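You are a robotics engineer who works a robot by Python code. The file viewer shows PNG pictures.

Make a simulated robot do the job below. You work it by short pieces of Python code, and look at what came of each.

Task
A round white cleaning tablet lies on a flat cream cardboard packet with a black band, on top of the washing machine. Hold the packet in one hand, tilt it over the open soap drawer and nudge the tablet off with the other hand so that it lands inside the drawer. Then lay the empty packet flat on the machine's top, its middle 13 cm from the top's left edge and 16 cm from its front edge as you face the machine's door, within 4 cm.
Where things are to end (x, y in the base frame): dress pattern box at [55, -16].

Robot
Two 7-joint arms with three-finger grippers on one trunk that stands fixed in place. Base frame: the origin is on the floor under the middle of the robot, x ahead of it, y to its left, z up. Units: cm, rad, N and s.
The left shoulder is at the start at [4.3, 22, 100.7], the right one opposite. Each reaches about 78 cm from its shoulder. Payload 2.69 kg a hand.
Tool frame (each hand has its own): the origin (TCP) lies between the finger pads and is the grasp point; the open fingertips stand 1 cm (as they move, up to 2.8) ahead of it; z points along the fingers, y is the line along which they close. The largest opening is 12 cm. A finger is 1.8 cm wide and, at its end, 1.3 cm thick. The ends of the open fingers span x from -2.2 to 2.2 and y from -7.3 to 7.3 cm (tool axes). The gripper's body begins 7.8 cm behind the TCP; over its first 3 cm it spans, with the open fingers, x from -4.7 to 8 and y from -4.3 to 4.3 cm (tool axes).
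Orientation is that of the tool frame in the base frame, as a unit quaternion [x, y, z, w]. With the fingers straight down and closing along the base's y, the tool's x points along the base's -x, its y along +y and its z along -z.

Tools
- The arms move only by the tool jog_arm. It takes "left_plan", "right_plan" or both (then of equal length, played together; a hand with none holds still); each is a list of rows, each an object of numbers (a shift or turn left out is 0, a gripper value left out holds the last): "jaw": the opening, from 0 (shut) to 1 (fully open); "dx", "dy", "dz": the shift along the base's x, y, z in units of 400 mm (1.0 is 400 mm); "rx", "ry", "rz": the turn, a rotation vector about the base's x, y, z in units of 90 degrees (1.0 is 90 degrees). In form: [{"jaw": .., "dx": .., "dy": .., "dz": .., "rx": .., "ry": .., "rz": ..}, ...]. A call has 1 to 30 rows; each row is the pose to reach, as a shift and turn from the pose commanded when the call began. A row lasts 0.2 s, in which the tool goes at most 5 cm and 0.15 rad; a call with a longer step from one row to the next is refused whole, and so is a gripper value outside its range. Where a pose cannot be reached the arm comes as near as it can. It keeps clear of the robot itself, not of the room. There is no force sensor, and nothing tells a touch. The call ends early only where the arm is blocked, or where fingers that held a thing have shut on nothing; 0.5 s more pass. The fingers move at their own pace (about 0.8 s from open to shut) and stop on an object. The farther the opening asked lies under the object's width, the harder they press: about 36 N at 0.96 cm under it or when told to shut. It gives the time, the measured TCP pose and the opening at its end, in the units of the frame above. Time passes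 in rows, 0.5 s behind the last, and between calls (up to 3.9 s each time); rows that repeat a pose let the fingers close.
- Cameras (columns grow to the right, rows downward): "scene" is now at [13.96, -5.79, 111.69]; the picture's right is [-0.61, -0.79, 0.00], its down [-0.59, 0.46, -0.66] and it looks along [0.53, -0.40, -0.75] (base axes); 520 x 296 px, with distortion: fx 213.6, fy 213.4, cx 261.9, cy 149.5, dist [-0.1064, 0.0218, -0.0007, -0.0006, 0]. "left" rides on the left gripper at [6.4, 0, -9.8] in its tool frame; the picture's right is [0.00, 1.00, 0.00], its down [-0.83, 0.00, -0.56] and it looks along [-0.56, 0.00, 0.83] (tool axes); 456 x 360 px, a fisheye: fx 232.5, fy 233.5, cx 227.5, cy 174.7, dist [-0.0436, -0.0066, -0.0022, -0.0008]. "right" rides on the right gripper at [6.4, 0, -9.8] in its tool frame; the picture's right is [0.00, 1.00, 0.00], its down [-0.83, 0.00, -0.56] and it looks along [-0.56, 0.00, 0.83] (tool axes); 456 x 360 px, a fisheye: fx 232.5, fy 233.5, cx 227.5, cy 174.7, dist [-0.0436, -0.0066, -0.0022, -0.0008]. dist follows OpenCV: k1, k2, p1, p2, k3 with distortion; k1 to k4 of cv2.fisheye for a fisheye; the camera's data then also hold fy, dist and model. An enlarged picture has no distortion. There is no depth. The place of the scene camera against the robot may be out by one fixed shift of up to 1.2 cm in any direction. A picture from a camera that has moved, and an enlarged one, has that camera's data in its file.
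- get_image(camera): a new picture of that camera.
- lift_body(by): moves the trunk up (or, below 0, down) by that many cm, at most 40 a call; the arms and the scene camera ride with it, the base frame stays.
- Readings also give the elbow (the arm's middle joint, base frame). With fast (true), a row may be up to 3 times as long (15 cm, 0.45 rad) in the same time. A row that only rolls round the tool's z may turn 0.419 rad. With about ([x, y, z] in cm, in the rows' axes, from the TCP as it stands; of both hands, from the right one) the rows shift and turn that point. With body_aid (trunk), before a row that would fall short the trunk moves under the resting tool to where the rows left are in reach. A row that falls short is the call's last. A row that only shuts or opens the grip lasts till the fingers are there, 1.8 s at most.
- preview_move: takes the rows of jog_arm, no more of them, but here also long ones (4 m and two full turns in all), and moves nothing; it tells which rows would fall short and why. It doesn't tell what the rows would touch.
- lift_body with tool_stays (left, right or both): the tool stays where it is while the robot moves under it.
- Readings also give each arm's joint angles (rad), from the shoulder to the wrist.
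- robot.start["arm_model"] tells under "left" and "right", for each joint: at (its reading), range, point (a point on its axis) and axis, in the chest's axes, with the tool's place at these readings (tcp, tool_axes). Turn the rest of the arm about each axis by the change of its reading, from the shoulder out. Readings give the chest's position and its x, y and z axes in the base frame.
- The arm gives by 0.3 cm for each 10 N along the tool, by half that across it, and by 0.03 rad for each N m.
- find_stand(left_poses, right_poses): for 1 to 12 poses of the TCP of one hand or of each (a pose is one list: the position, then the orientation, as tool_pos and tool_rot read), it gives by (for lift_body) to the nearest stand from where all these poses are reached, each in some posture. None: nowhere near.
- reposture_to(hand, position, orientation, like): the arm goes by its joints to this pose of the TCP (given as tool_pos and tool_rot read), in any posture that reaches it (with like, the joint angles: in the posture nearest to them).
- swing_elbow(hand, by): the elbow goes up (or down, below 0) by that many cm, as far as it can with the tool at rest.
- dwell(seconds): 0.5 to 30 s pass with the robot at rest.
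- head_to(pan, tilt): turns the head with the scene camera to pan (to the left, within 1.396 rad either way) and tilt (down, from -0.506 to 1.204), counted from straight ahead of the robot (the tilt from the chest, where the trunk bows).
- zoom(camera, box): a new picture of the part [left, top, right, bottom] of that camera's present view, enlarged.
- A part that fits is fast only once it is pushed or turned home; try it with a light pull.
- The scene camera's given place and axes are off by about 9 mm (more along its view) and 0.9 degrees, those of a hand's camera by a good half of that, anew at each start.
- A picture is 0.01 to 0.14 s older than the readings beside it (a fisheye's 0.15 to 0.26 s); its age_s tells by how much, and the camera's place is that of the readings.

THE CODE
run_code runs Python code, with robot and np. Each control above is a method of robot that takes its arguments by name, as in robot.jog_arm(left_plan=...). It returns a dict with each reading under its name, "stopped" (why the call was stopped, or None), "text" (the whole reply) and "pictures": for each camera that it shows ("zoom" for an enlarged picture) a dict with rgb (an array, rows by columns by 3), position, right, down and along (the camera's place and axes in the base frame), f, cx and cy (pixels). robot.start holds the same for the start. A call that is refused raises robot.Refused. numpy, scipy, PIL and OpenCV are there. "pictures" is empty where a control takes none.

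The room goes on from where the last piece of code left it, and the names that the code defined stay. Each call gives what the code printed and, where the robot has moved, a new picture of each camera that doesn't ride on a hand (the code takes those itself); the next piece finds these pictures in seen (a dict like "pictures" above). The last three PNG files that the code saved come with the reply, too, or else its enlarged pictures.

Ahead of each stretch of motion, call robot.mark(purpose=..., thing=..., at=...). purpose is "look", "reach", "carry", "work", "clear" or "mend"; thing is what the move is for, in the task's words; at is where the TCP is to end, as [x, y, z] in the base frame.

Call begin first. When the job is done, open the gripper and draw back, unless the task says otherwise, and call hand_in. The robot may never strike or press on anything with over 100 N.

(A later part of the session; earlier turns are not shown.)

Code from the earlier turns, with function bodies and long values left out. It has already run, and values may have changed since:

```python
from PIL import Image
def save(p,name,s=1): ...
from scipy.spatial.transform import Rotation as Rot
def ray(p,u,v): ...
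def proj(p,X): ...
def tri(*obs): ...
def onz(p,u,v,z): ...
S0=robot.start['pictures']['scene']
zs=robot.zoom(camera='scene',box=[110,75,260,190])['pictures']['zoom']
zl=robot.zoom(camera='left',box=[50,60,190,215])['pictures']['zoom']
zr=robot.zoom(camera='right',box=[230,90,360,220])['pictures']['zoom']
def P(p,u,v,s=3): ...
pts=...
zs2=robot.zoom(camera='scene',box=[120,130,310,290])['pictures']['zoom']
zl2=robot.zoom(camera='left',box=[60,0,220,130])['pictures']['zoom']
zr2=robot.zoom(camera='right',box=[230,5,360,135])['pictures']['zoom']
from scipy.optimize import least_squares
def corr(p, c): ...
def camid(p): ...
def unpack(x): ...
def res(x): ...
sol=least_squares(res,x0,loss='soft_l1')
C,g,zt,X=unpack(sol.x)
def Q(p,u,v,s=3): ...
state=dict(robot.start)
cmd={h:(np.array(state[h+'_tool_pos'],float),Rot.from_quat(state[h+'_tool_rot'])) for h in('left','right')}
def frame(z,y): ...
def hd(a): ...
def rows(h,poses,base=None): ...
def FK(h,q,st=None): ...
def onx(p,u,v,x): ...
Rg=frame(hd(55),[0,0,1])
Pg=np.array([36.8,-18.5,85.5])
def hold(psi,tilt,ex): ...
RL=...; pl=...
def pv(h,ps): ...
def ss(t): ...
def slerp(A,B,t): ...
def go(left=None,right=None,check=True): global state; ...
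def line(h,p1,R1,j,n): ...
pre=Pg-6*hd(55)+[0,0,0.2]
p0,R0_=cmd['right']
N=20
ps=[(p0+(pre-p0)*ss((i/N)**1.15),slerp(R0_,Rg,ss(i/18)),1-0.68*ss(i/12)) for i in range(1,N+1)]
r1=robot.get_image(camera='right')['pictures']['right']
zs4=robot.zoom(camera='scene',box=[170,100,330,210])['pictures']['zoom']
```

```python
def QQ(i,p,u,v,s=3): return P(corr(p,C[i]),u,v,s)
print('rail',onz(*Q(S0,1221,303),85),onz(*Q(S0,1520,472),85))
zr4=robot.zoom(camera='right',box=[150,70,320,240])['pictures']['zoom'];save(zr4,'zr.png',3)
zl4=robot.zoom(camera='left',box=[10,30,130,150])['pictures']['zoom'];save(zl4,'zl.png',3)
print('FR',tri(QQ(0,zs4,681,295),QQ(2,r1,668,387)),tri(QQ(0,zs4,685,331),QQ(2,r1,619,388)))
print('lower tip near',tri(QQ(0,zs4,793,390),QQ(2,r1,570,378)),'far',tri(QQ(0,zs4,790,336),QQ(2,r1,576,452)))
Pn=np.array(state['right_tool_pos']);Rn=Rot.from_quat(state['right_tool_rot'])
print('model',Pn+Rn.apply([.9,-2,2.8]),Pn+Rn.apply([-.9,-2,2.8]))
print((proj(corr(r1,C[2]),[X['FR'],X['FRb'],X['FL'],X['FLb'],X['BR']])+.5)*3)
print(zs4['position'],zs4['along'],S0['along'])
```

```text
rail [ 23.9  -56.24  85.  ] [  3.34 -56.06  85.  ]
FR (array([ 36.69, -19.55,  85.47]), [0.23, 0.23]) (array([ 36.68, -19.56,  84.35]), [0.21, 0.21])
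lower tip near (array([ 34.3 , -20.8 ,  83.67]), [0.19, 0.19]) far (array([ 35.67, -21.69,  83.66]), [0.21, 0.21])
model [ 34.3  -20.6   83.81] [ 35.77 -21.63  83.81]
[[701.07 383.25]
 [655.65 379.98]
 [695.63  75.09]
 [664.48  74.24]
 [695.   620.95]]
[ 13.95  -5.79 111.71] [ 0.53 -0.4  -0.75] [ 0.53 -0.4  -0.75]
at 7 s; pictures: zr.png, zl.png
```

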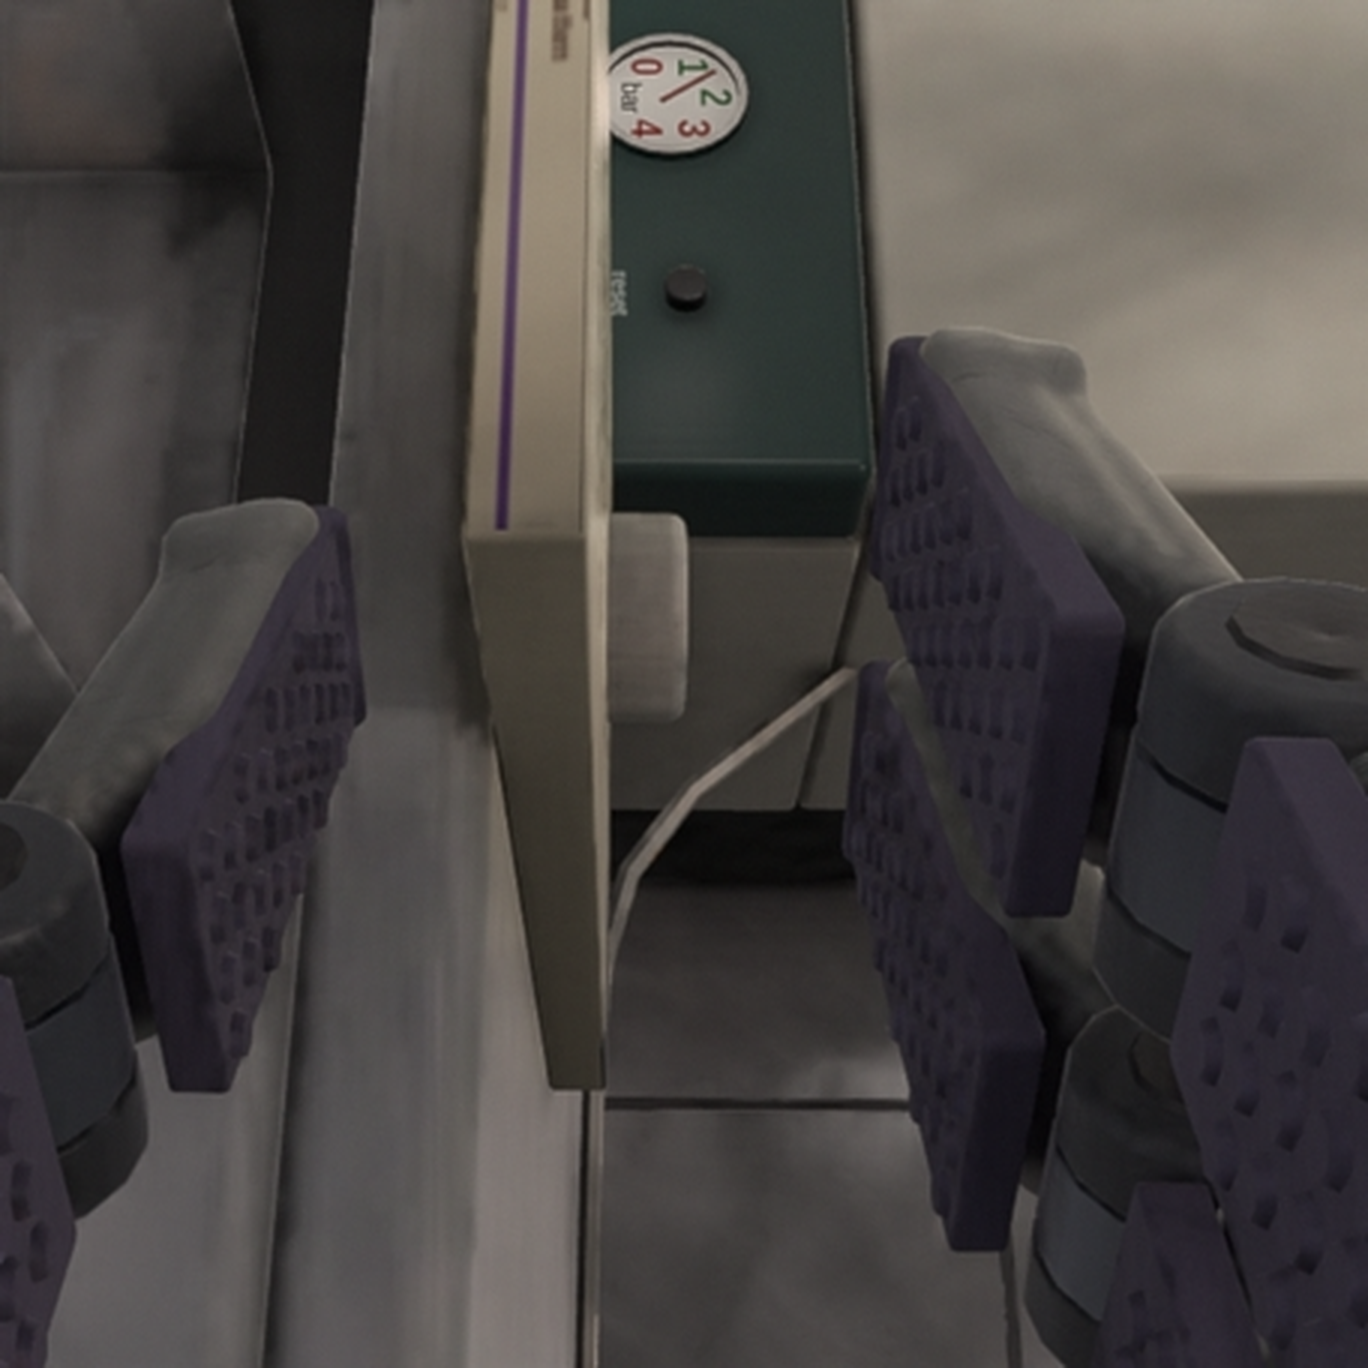

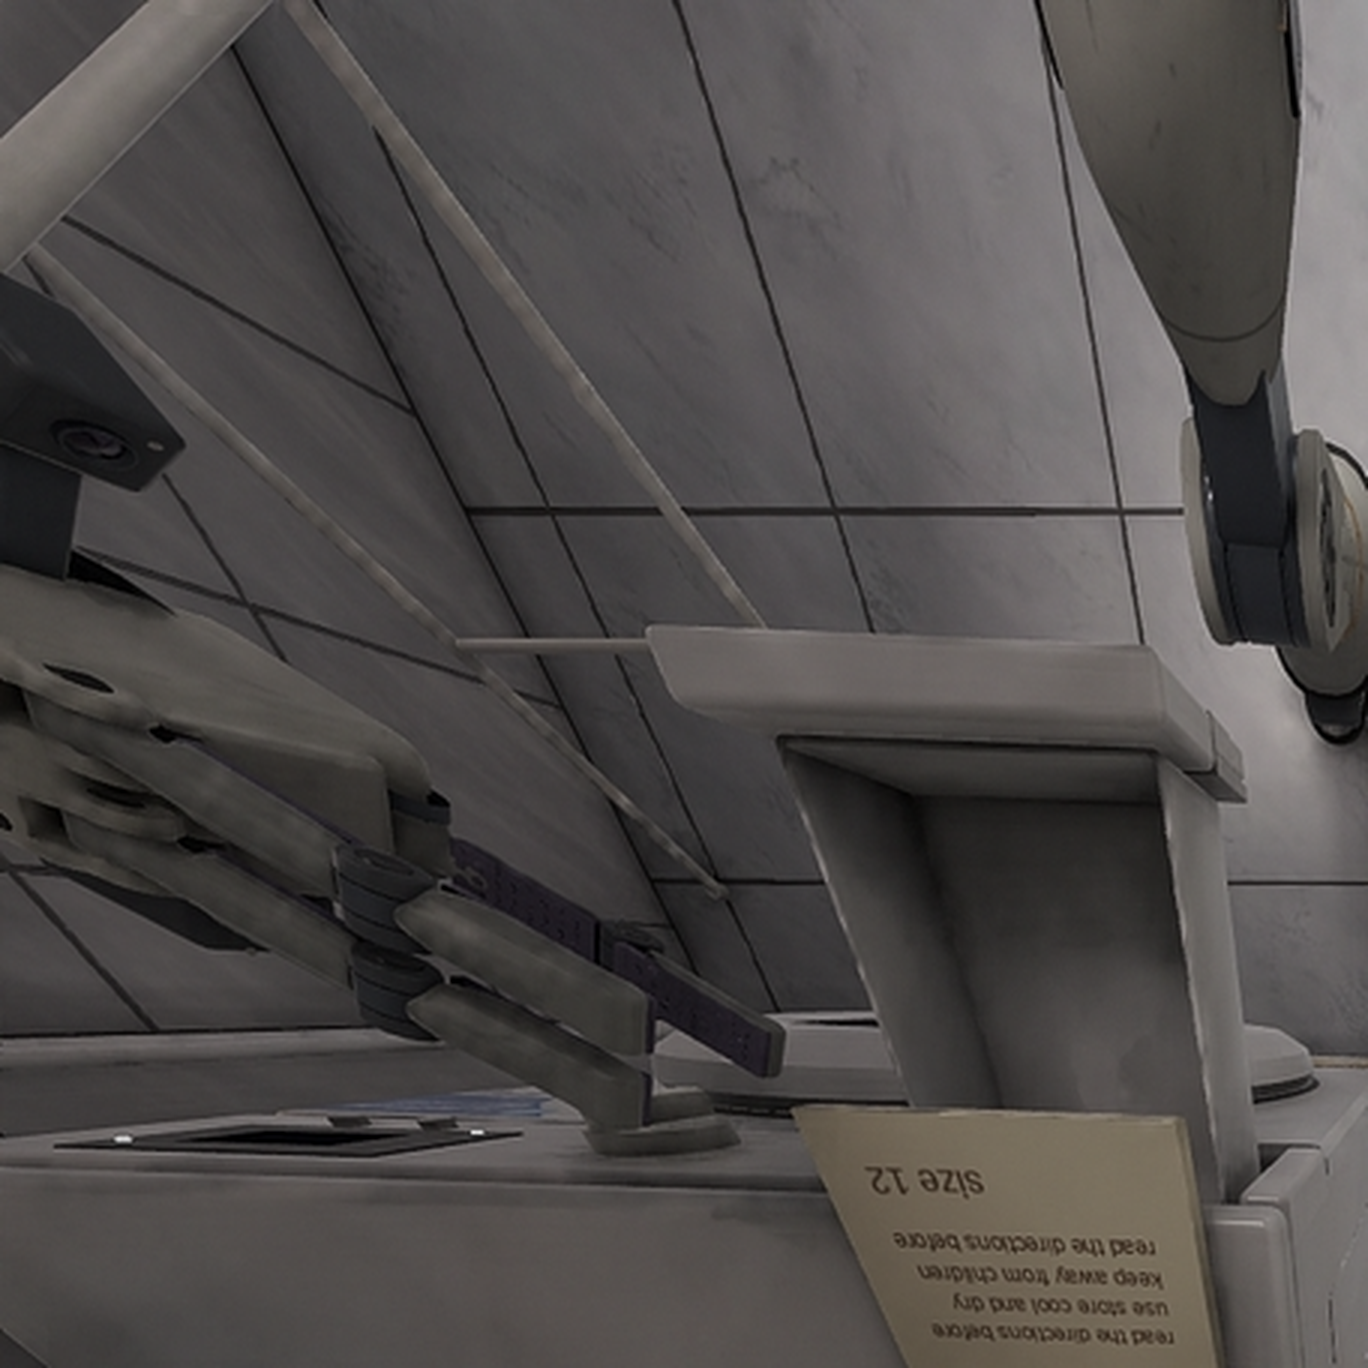

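```python
ids={id(zs4):0,id(zl4):1,id(zr4):2,id(r1):2}
_camid=camid
def camid(p): return ids[id(p)] if id(p) in ids else _camid(p)
pts['FR']+=[P(zr4,584,535),P(zs4,681,295),P(zl4,791,1110)]
pts['FRb']+=[P(zr4,465,535),P(zs4,685,331)]
pts['BR']+=[P(zr4,605,1087)]
pts['FL']+=[P(r1,679,72)];pts['FLb']+=[P(r1,645,72)]
pts['gauge']+=[P(zr4,672,94)]
fing=[(P(zr4,345,510),[.9,-2]),(P(zr4,366,720),[-.9,-2]),(P(zr4,890,340),[2.2,2]),(P(zr4,870,575),[.4,2]),(P(zr4,860,665),[-.4,2]),(P(zr4,843,855),[-2.2,2]),
(P(zs4,792,390),[.9,-2]),(P(zs4,790,336),[-.9,-2]),(P(zs4,784,301),[2.2,2]),(P(zl4,775,1030),[.9,-2]),(P(zl4,770,1077),[-.9,-2])]
def res2(x):
    r=list(res(x[:-1]));c=x[:18].reshape(3,6)
    for (p,u,v),t in fing:
        r+=list((proj(corr(p,c[camid(p)]),Pn+Rn.apply([t[0],t[1],x[-1]]))[0]-[u,v])/2.0)
    r.append((x[-1]-2.8)/.05)
    return np.array(r)
sol2=least_squares(res2,np.r_[sol.x,2.8],loss='soft_l1')
C,g,zt,X=unpack(sol2.x[:-1])
print(C[:,:3],np.degrees(C[:,3:]),g,zt,sol2.x[-1]);print(X);print(sol2.fun)
for z in (82,82.5,83): print(z,onz(*Q(zs,1250,432),z),onz(*Q(zr,100,418),z),onz(*Q(zl,300,536),z),onz(*Q(zr4,330,500),z),onz(*Q(zr4,370,20),z))
print('edge under packet',[ (lambda o,d:o+d*(X['FR'][1]-.1-o[1])/d[1])(*ray(*Q(zr4,u,v))) for u,v in((490,715),(492,742))])
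print('tab',tri(Q(zs,683,268),Q(zr,546,988),Q(zr4,685,616)))
print('drawer FR inner top',tri(Q(zl2,437,484),Q(zr2,265,570)))
print('drawer FL inner top',tri(Q(zl2,980,503),Q(zr2,870,587)))
print('panel top R back',tri(Q(zl2,283,420),Q(zr2,222,540),Q(zs2,1145,325)))
print('mach FL',tri(Q(zs,425,775),Q(zl,1250,585)))
```

```text
[[ 0.95 -0.25  1.33]
 [ 0.09 -0.76 -0.25]
 [ 0.21  0.09  1.27]] [[-0.28  0.37 -0.08]
 [ 0.25 -0.05 -0.39]
 [-0.12 -0.72 -0.05]] [20.92 -0.18 29.95 -0.  ] 85.53631252562403 2.844799164573916
{'FL': array([37.  , -5.53, 85.54]), 'FR': array([ 36.61, -19.33,  85.54]), 'BL': array([56.74, -6.09, 85.54]), 'BR': array([ 56.37, -19.91,  85.54]), 'bandL': array([52.83, -6.04, 85.54]), 'bandR': array([ 52.41, -19.77,  85.54]), 's_size': array([ 39.09, -13.56,  85.54]), 'p': array([47.42, -9.57, 85.54]), 'FLb': array([36.98, -5.5 , 84.42]), 'FRb': array([ 36.56, -19.34,  84.46]), 'mirror': array([ 59.47, -40.12,  85.8 ]), 'mBR': array([ 82.45, -63.72,  83.56]), 'gauge': array([58.93,  9.26, 87.12])}
[-0.71 -1.69 -0.77 -0.18  0.3  -0.04 -0.95 -0.7   0.15  0.88 -0.47 -0.55 -0.03  1.58 -0.15  0.13 -0.79  0.55 -0.15 -0.06 -0.75 -0.36 -0.67  0.31
  0.04 -0.56 -0.15  0.25  0.17 -0.07  1.8   0.35  0.09 -0.49  0.3  -0.13 -0.01 -0.15  0.06 -0.13  0.61  0.29 -0.37 -0.57  0.3   0.72  0.95 -0.75
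 -0.71  0.69  1.71 -0.24  0.68 -0.3   0.28  0.36 -0.38  0.29 -0.39  0.1  -0.23  0.19 -0.12 -0.89  0.8  -0.96  0.76  0.55 -1.98 -0.1   0.24 -0.67
  0.08  0.49 -0.01 -0.   -0.01 -0.01  0.06  0.02  0.06  0.07  0.33  0.93  0.09  1.06  0.26 -0.04  0.38 -0.23 -0.69 -0.25  0.47  0.49 -0.52 -0.28
  0.15  0.59  0.34 -0.67  0.81 -0.11 -1.18  0.08 -0.19  0.61  0.33 -0.06 -0.08  0.54 -0.24 -0.03  0.3   0.29 -0.69  0.22  0.21 -0.24 -1.62 -0.13
  0.2  -0.54 -0.77  0.43  0.57 -0.08 -1.04 -1.   -1.22 -0.18  0.55 -0.56  1.35 -0.35  1.9  -0.47  0.62 -0.13  0.3  -2.53 -0.83  0.85 -0.18 -1.3
  0.68  0.3   4.23 -0.4  -2.4  -0.15  0.15  0.18  0.07  0.    0.37 -0.18  0.01 -0.11  0.22  0.38  0.11 -0.08 -0.02 -0.44  0.15 -1.42  0.32 -0.27
 -2.19  0.65 -2.22  0.44  0.9 ]
82 [ 40.33 -23.37  82.  ] [ 40.45 -21.15  82.  ] [ 40.27 -23.87  82.  ] [ 42.06 -15.34  82.  ] [42.17 -6.77 82.  ]
82.5 [ 39.88 -23.09  82.5 ] [ 40.27 -21.17  82.5 ] [ 40.16 -23.41  82.5 ] [ 39.77 -16.86  82.5 ] [39.87 -9.36 82.5 ]
83 [ 39.43 -22.81  83.  ] [ 40.08 -21.2   83.  ] [ 40.04 -22.94  83.  ] [ 37.47 -18.38  83.  ] [ 37.56 -11.96  83.  ]
edge under packet [array([ 40.13, -19.43,  84.4 ]), array([ 40.84, -19.43,  84.37])]
tab (array([ 49.5 , -12.83,  86.89]), [0.08, 0.02, 0.06])
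drawer FR inner top (array([ 25.86, -18.66,  79.56]), [0.03, 0.03])
drawer FL inner top (array([26.2 , -5.74, 79.58]), [0.02, 0.02])
panel top R back (array([ 25.44, -19.83,  81.9 ]), [0.07, 0.09, 0.03])
mach FL (array([40.87, -2.77, 83.56]), [0.04, 0.04])
at 7 s; pictures: none, as the robot has not moved
```

```python
Pg=np.array([37.15,-18.05,84.95])
robot.mark(purpose='reach',thing='cream cardboard packet',at=[float(v) for v in Pg])
p0,_=cmd['right'];N=8
ps=[]
for i in range(1,N+1):
    p=p0+(Pg-p0)*ss(i/N);p[2]=p0[2]+(Pg[2]-p0[2])*ss(i/3.5)
    ps.append((p,Rg,0.25))
o=go(right=ps)
zr5=robot.zoom(camera='right',box=[150,70,320,240])['pictures']['zoom']
o=go(right=[(Pg,Rg,0.14),(Pg,Rg,0.0)])
zr6=robot.zoom(camera='right',box=[150,70,320,240])['pictures']['zoom']
Image.fromarray(np.hstack([zr5['rgb'],zr6['rgb']])).resize((1824,912),Image.LANCZOS).save('zr.png')
zs5=robot.zoom(camera='scene',box=[120,80,300,200])['pictures']['zoom'];save(zs5,'zs.png',3)
```

```text
right pos [37.17, -18.08, 85.1] err [ 0.02 -0.03  0.15] rot err deg [-0.26  0.25  0.13] w 3.04 elbow [4.32, -50.94, 95.3] [2.944, 1.721, 0.024, 2.257, 0.456, -0.41, -0.977]
stopped None chest [2.49, 0.02, 101.31]
right pos [37.14, -18.18, 85.04] err [-0.01 -0.13  0.09] rot err deg [-0.18  0.23  0.1 ] w 1.19 elbow [4.32, -50.94, 95.3] [2.944, 1.723, 0.024, 2.258, 0.454, -0.41, -0.974]
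stopped None chest [2.48, 0.03, 101.32]
at 10 s; pictures: scene, zr.png, zs.png
```

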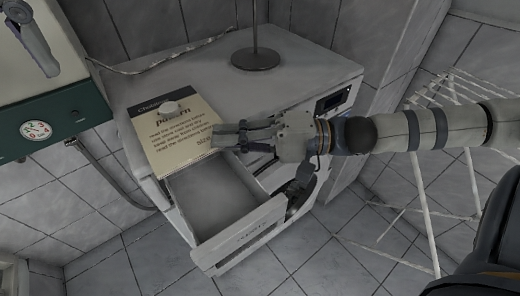

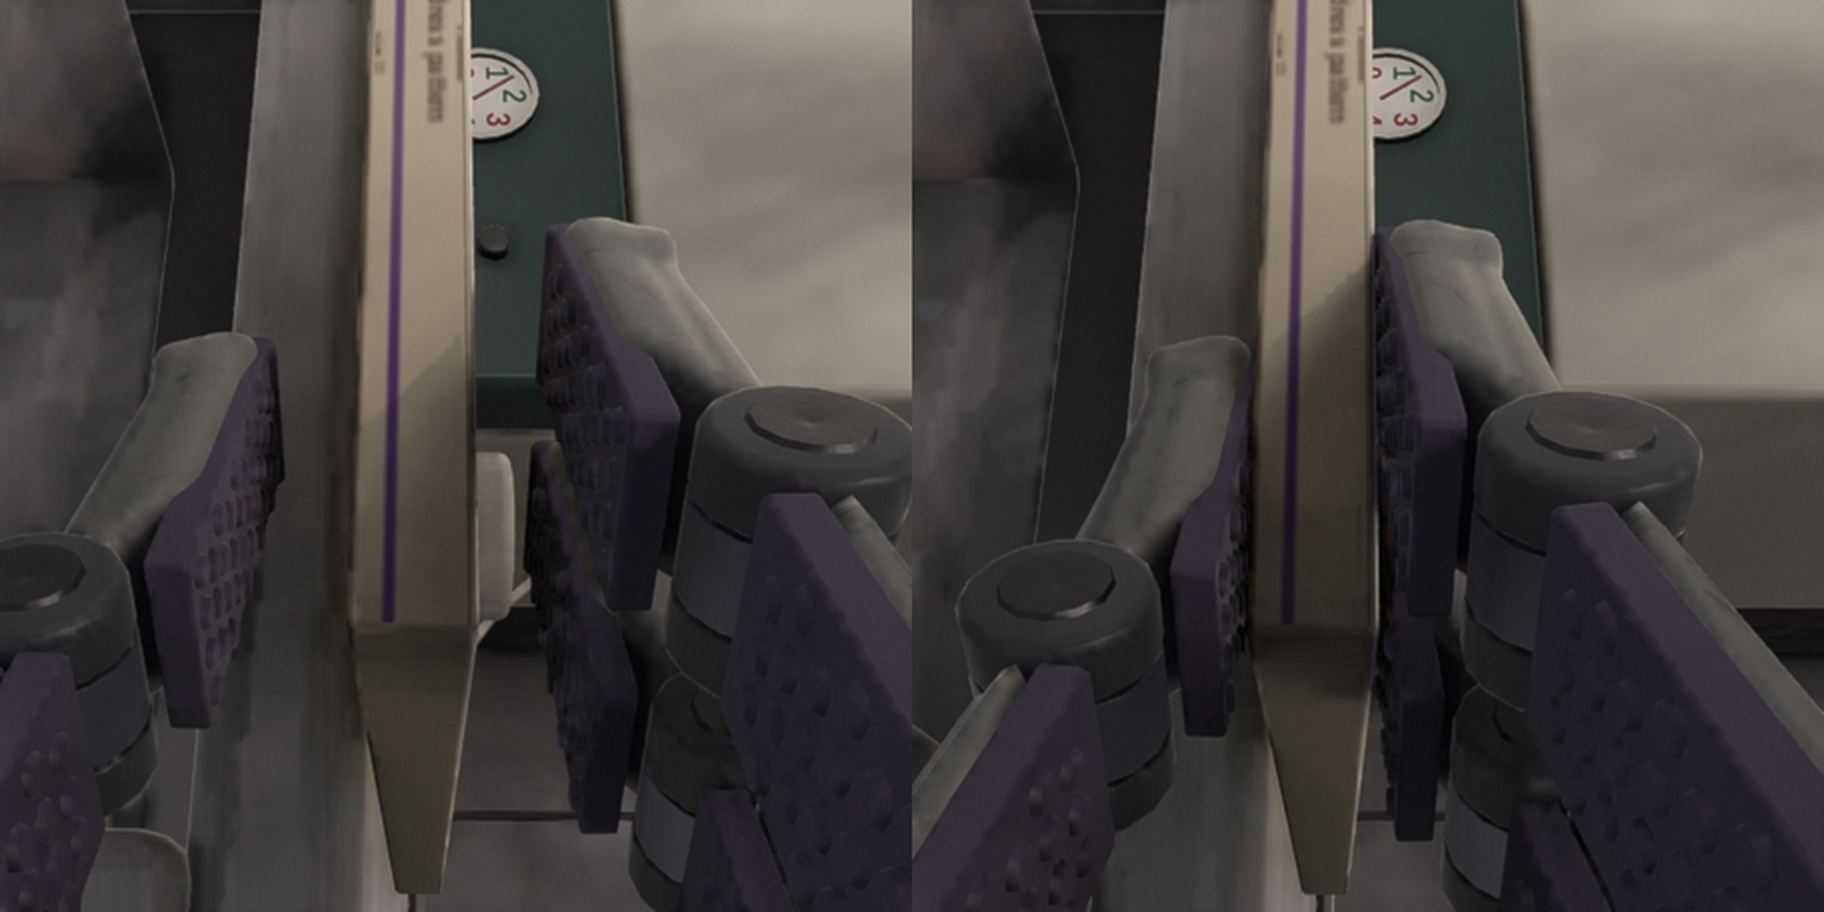

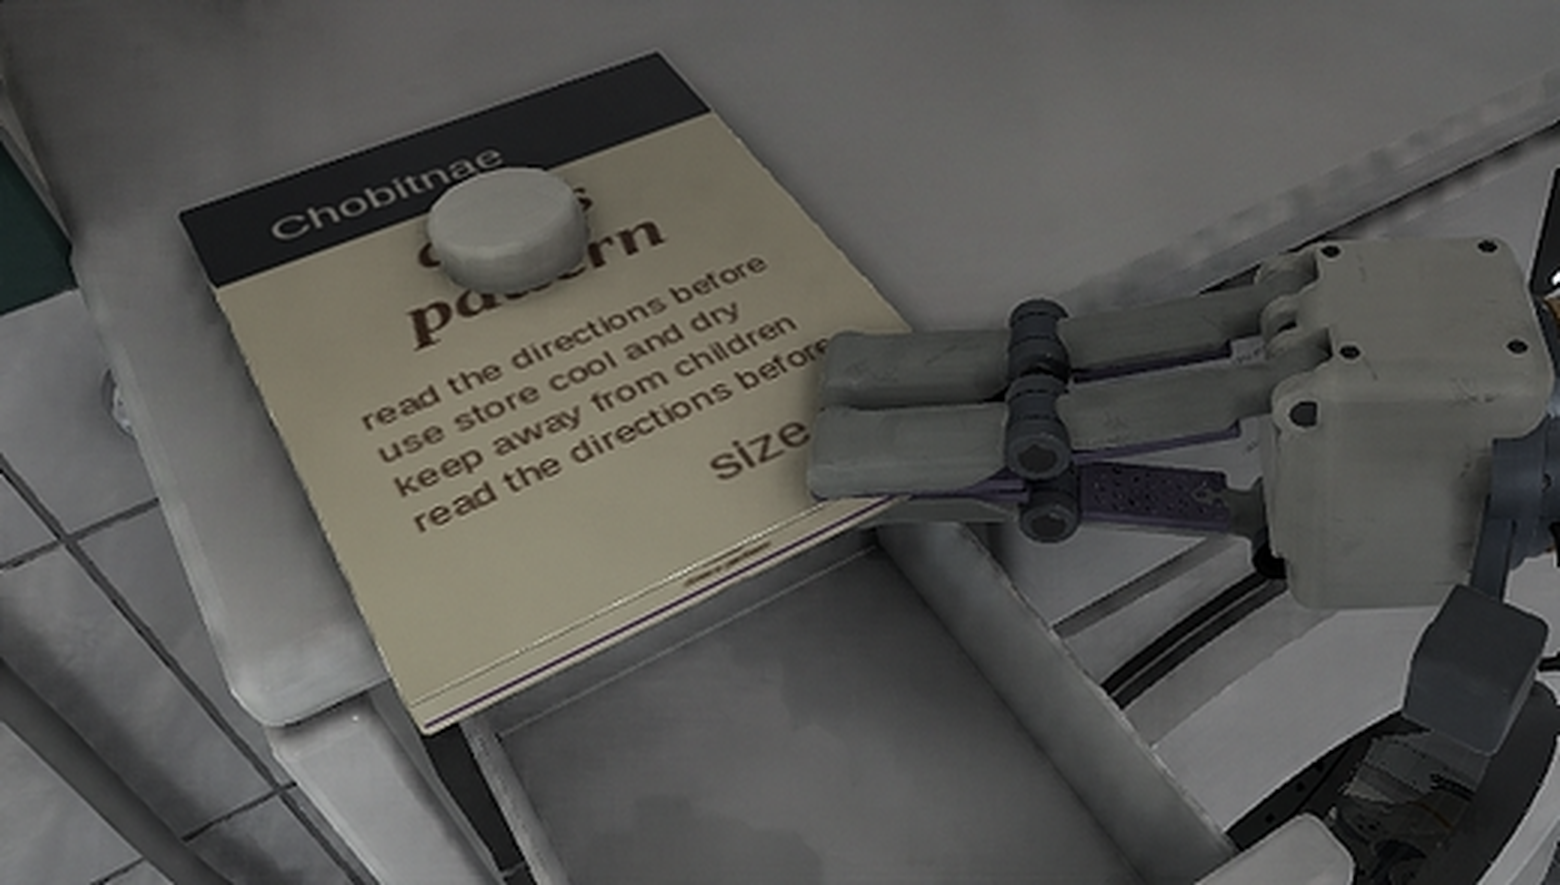

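```python
pk={k:np.array(X[k]) for k in('FL','FR','BL','BR')};pk['tab']=np.array([49.5,-12.83,85.54]);pk['exit']=np.array([49.7,-5.89,85.54])
PSI=25;EX=[33.6,-14.6,86.6]
ph,Rh,ch,Fh=hold(PSI,15,EX);print(ph,ch,ph-22*Rh.as_matrix()[:,2])
robot.mark(purpose='carry',thing='cream cardboard packet with the tablet',at=[float(v) for v in ph])
p0,_=cmd['right'];N=7
ps=[(p0+np.array([-2*ss(i/N)**2,-1*ss(i/N)**2,3.5*ss(i/N)]),Rg,None) for i in range(1,N+1)]
o=go(right=ps)
zr7=robot.zoom(camera='right',box=[150,70,320,240])['pictures']['zoom']
Image.fromarray(np.hstack([zr6['rgb'],zr7['rgb']])).resize((1824,912),Image.LANCZOS).save('zr.png')
zs5=robot.zoom(camera='scene',box=[120,70,300,190])['pictures']['zoom'];save(zs5,'zs.png',3)
```

```text
[ 27.26 -30.67  89.28] {'FL': array([ 21.94, -19.64,  86.61]), 'FR': array([ 27.23, -31.88,  90.18]), 'BL': array([ 40.06, -11.81,  86.59]), 'BR': array([ 45.38, -24.06,  90.17]), 'tab': array([ 36.26, -20.76,  88.4 ]), 'exit': array([ 33.6, -14.6,  86.6])} [ 23.19 -51.76  94.04]
right pos [35.16, -19.14, 88.53] err [ 0.01 -0.09  0.08] rot err deg [-0.18  0.23  0.1 ] w 1.19 elbow [0.6, -50.51, 96.56] [2.395, 1.803, 0.672, 2.358, 0.239, -0.391, -0.693]
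stopped None chest [2.39, 0.09, 101.4]
at 12 s; pictures: scene, zr.png, zs.png
```

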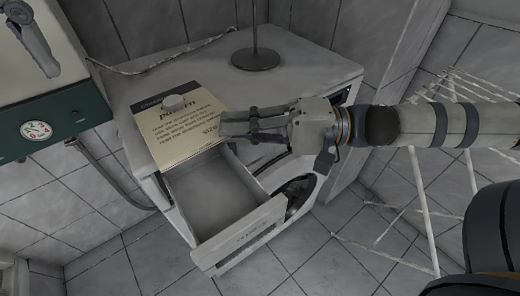

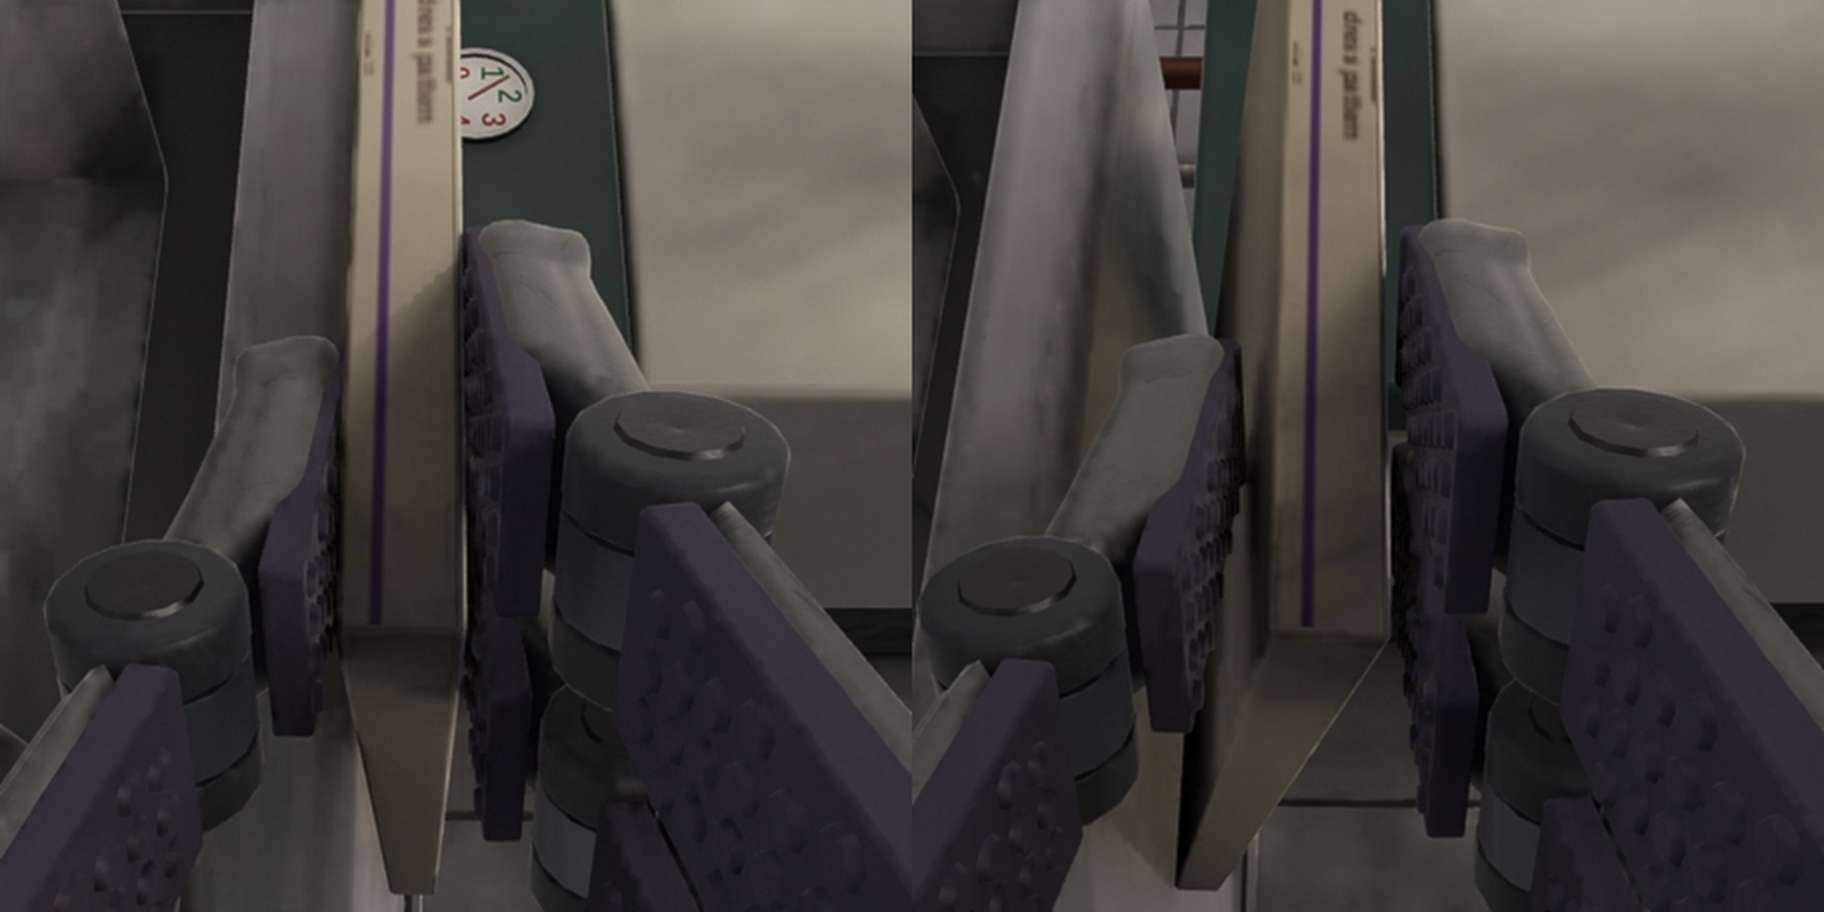

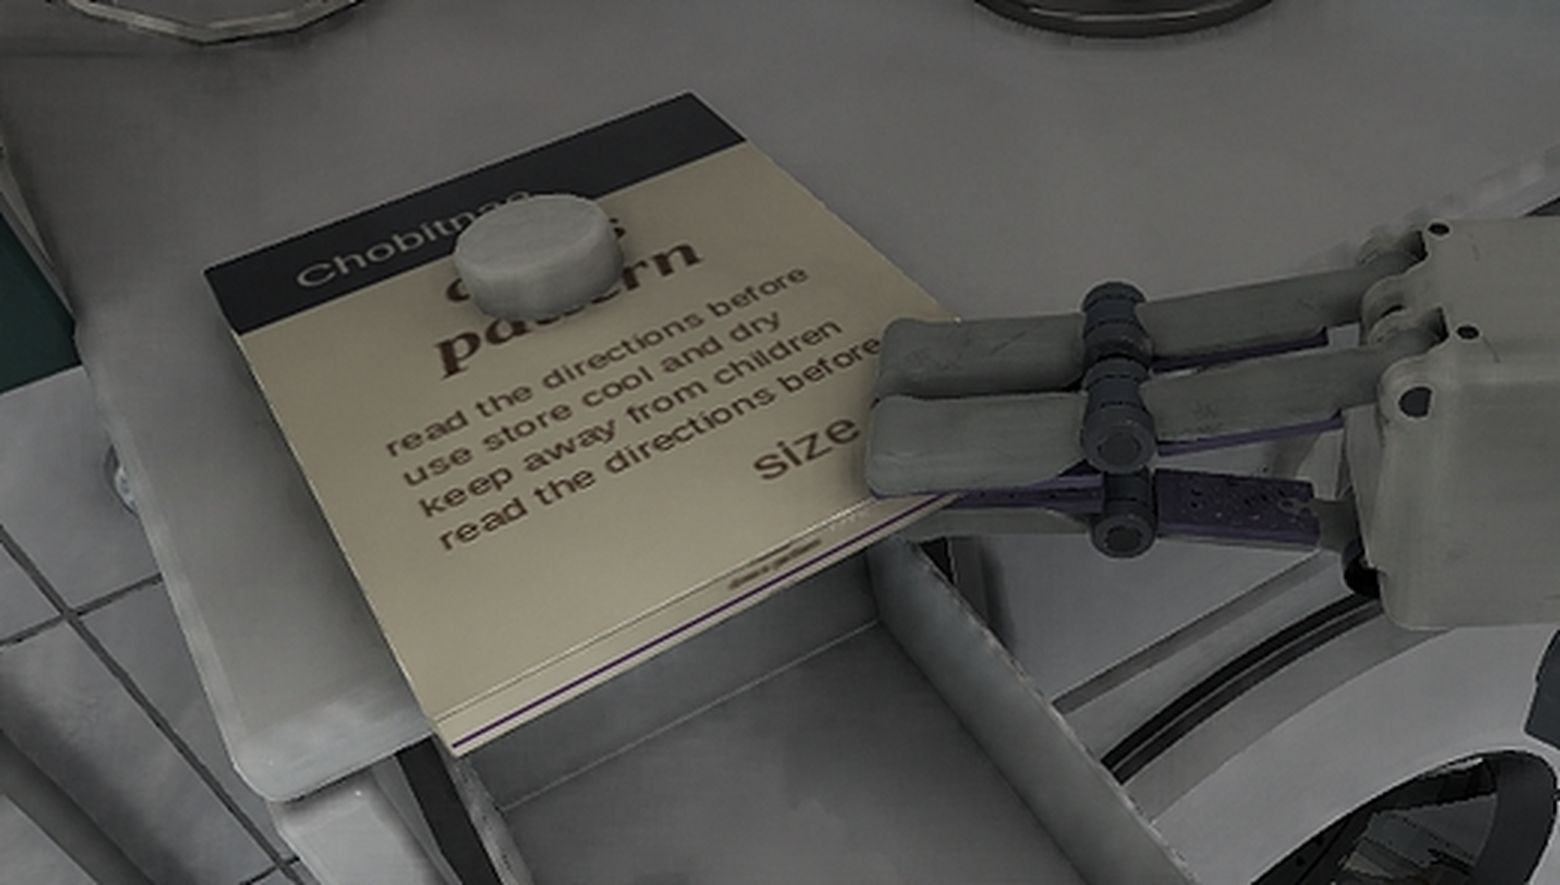

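```python
print(state['text'])
o=robot.get_image(camera='right');print(o['text']);r2=o['pictures']['right'];save(r2,'r2.png',3)
zr8=robot.zoom(camera='right',box=[180,95,280,235])['pictures']['zoom'];save(zr8,'zr.png',3)
zl8=robot.zoom(camera='left',box=[40,45,190,215])['pictures']['zoom'];save(zl8,'zl.png',3)
```

```text
time_s: 12.2
left_tool_pos: [40.34, 4.32, 102.8]
left_tool_rot: [0.002, 1.0, -0.001, 0.0]
left_width: 11.99
left_joint angles: [2.96, 0.134, 0.922, 1.374, -0.522, -1.501, 0.846]
left_elbow: [21.22, 23.68, 124.46]
right_tool_pos: [35.16, -19.14, 88.53]
right_tool_rot: [0.213, 0.676, 0.673, 0.211]
right_width: 1.19
right_joint angles: [2.395, 1.803, 0.672, 2.358, 0.239, -0.391, -0.693]
right_elbow: [0.6, -50.51, 96.56]
right joints allow a turn about the tool's z of: [4.189, -3.316]
trunk travel left (down, up): [-37.4, 6.4]
chest position: [2.39, 0.09, 101.4]
chest axes: [[0.9253, 0.0, -0.3792], [0.0, 1.0, 0.0], [0.3792, 0.0, 0.9253]]
head pan, tilt: [-0.654, 0.845]
taken
at 12 s; pictures: r2.png, zr.png, zl.png
```

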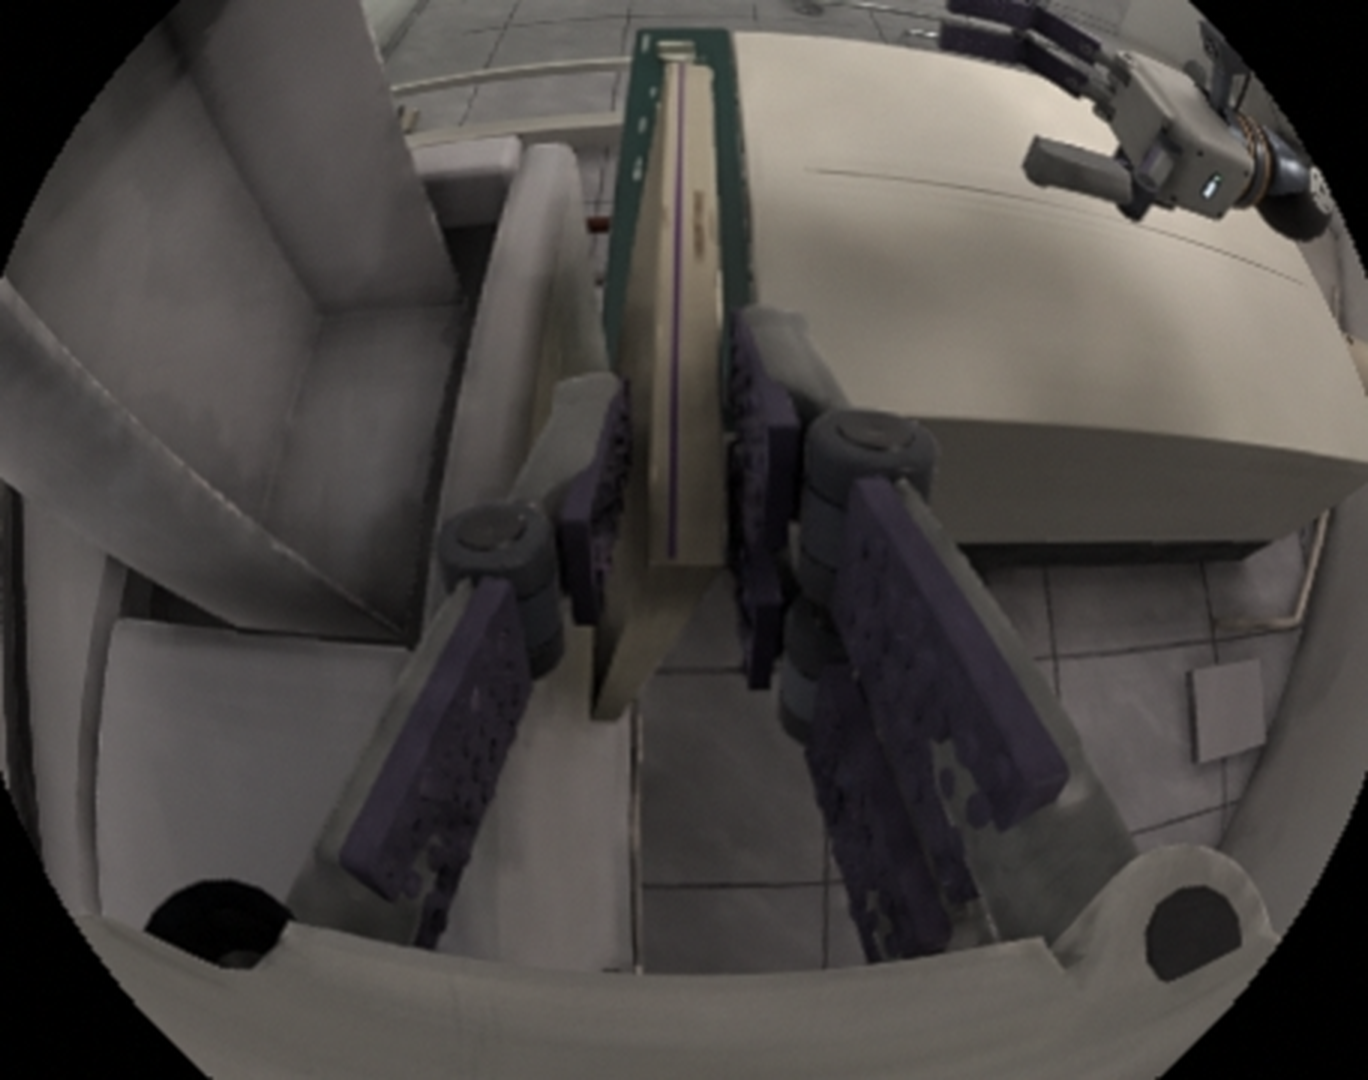

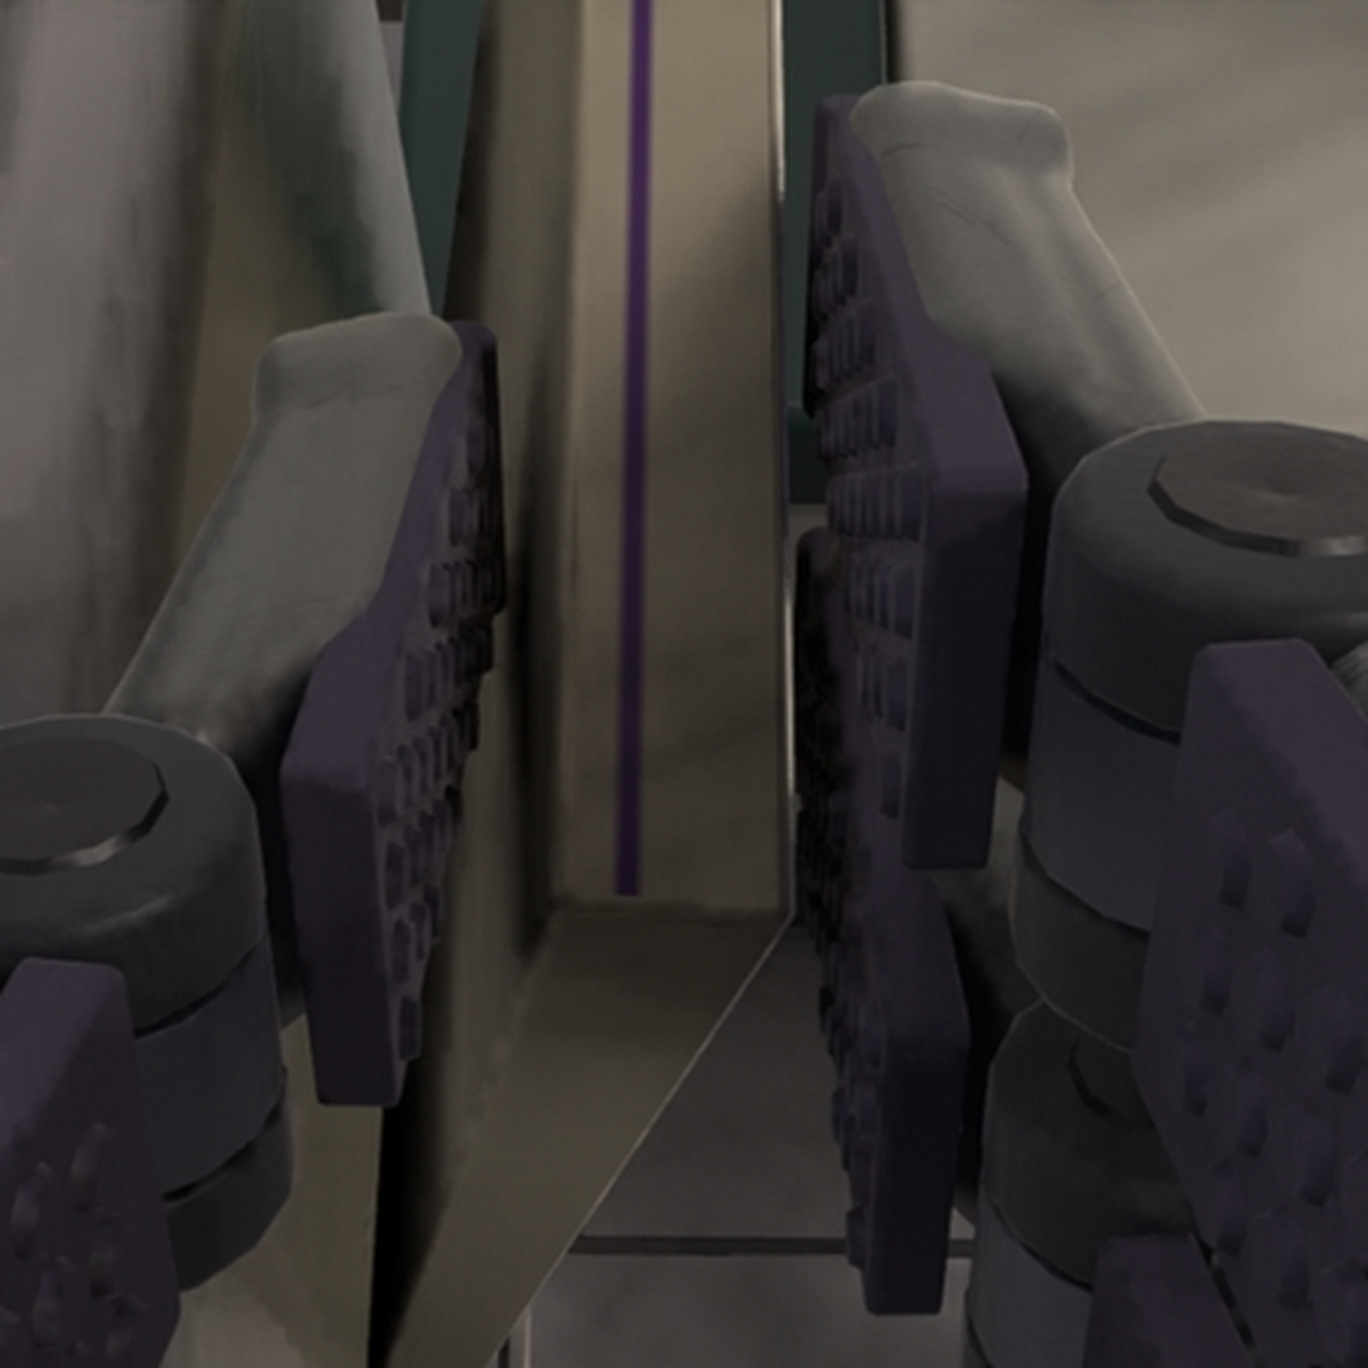

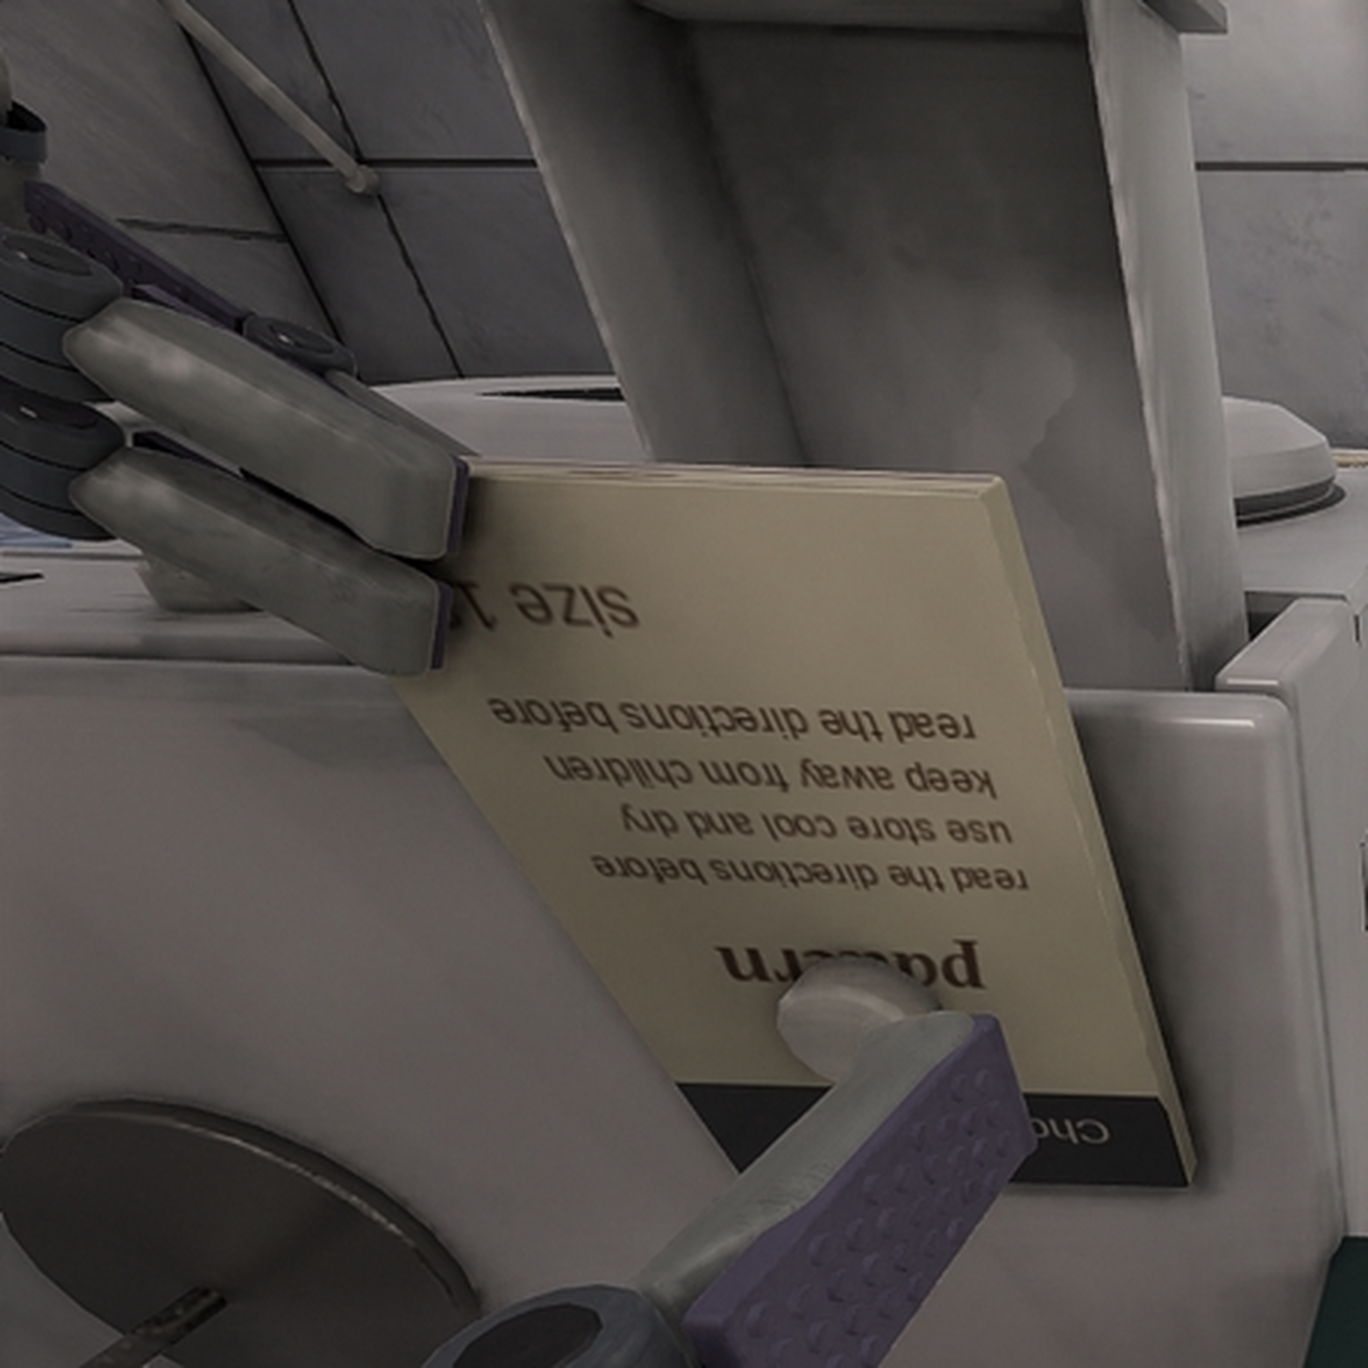

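```python
o=robot.dwell(seconds=0.5);print(o['text'])
zr9=robot.zoom(camera='right',box=[150,70,320,240])['pictures']['zoom']
Image.fromarray(np.hstack([zr7['rgb'],zr9['rgb']])).resize((1824,912),Image.LANCZOS).save('zr.png')
```

```text
time_s: 12.7
left_tool_pos: [40.33, 4.32, 102.81]
left_tool_rot: [0.002, 1.0, -0.001, 0.001]
left_width: 11.99
left_joint angles: [2.962, 0.134, 0.922, 1.374, -0.522, -1.501, 0.846]
left_elbow: [21.22, 23.68, 124.46]
right_tool_pos: [35.15, -19.12, 88.52]
right_tool_rot: [0.213, 0.676, 0.673, 0.211]
right_width: 1.19
right_joint angles: [2.396, 1.803, 0.67, 2.358, 0.241, -0.393, -0.695]
right_elbow: [0.6, -50.51, 96.56]
trunk travel left (down, up): [-37.4, 6.4]
chest position: [2.38, 0.09, 101.41]
chest axes: [[0.9253, 0.0, -0.3791], [0.0, 1.0, 0.0], [0.3791, 0.0, 0.9253]]
head pan, tilt: [-0.654, 0.845]
at 13 s; pictures: scene, zr.png
```

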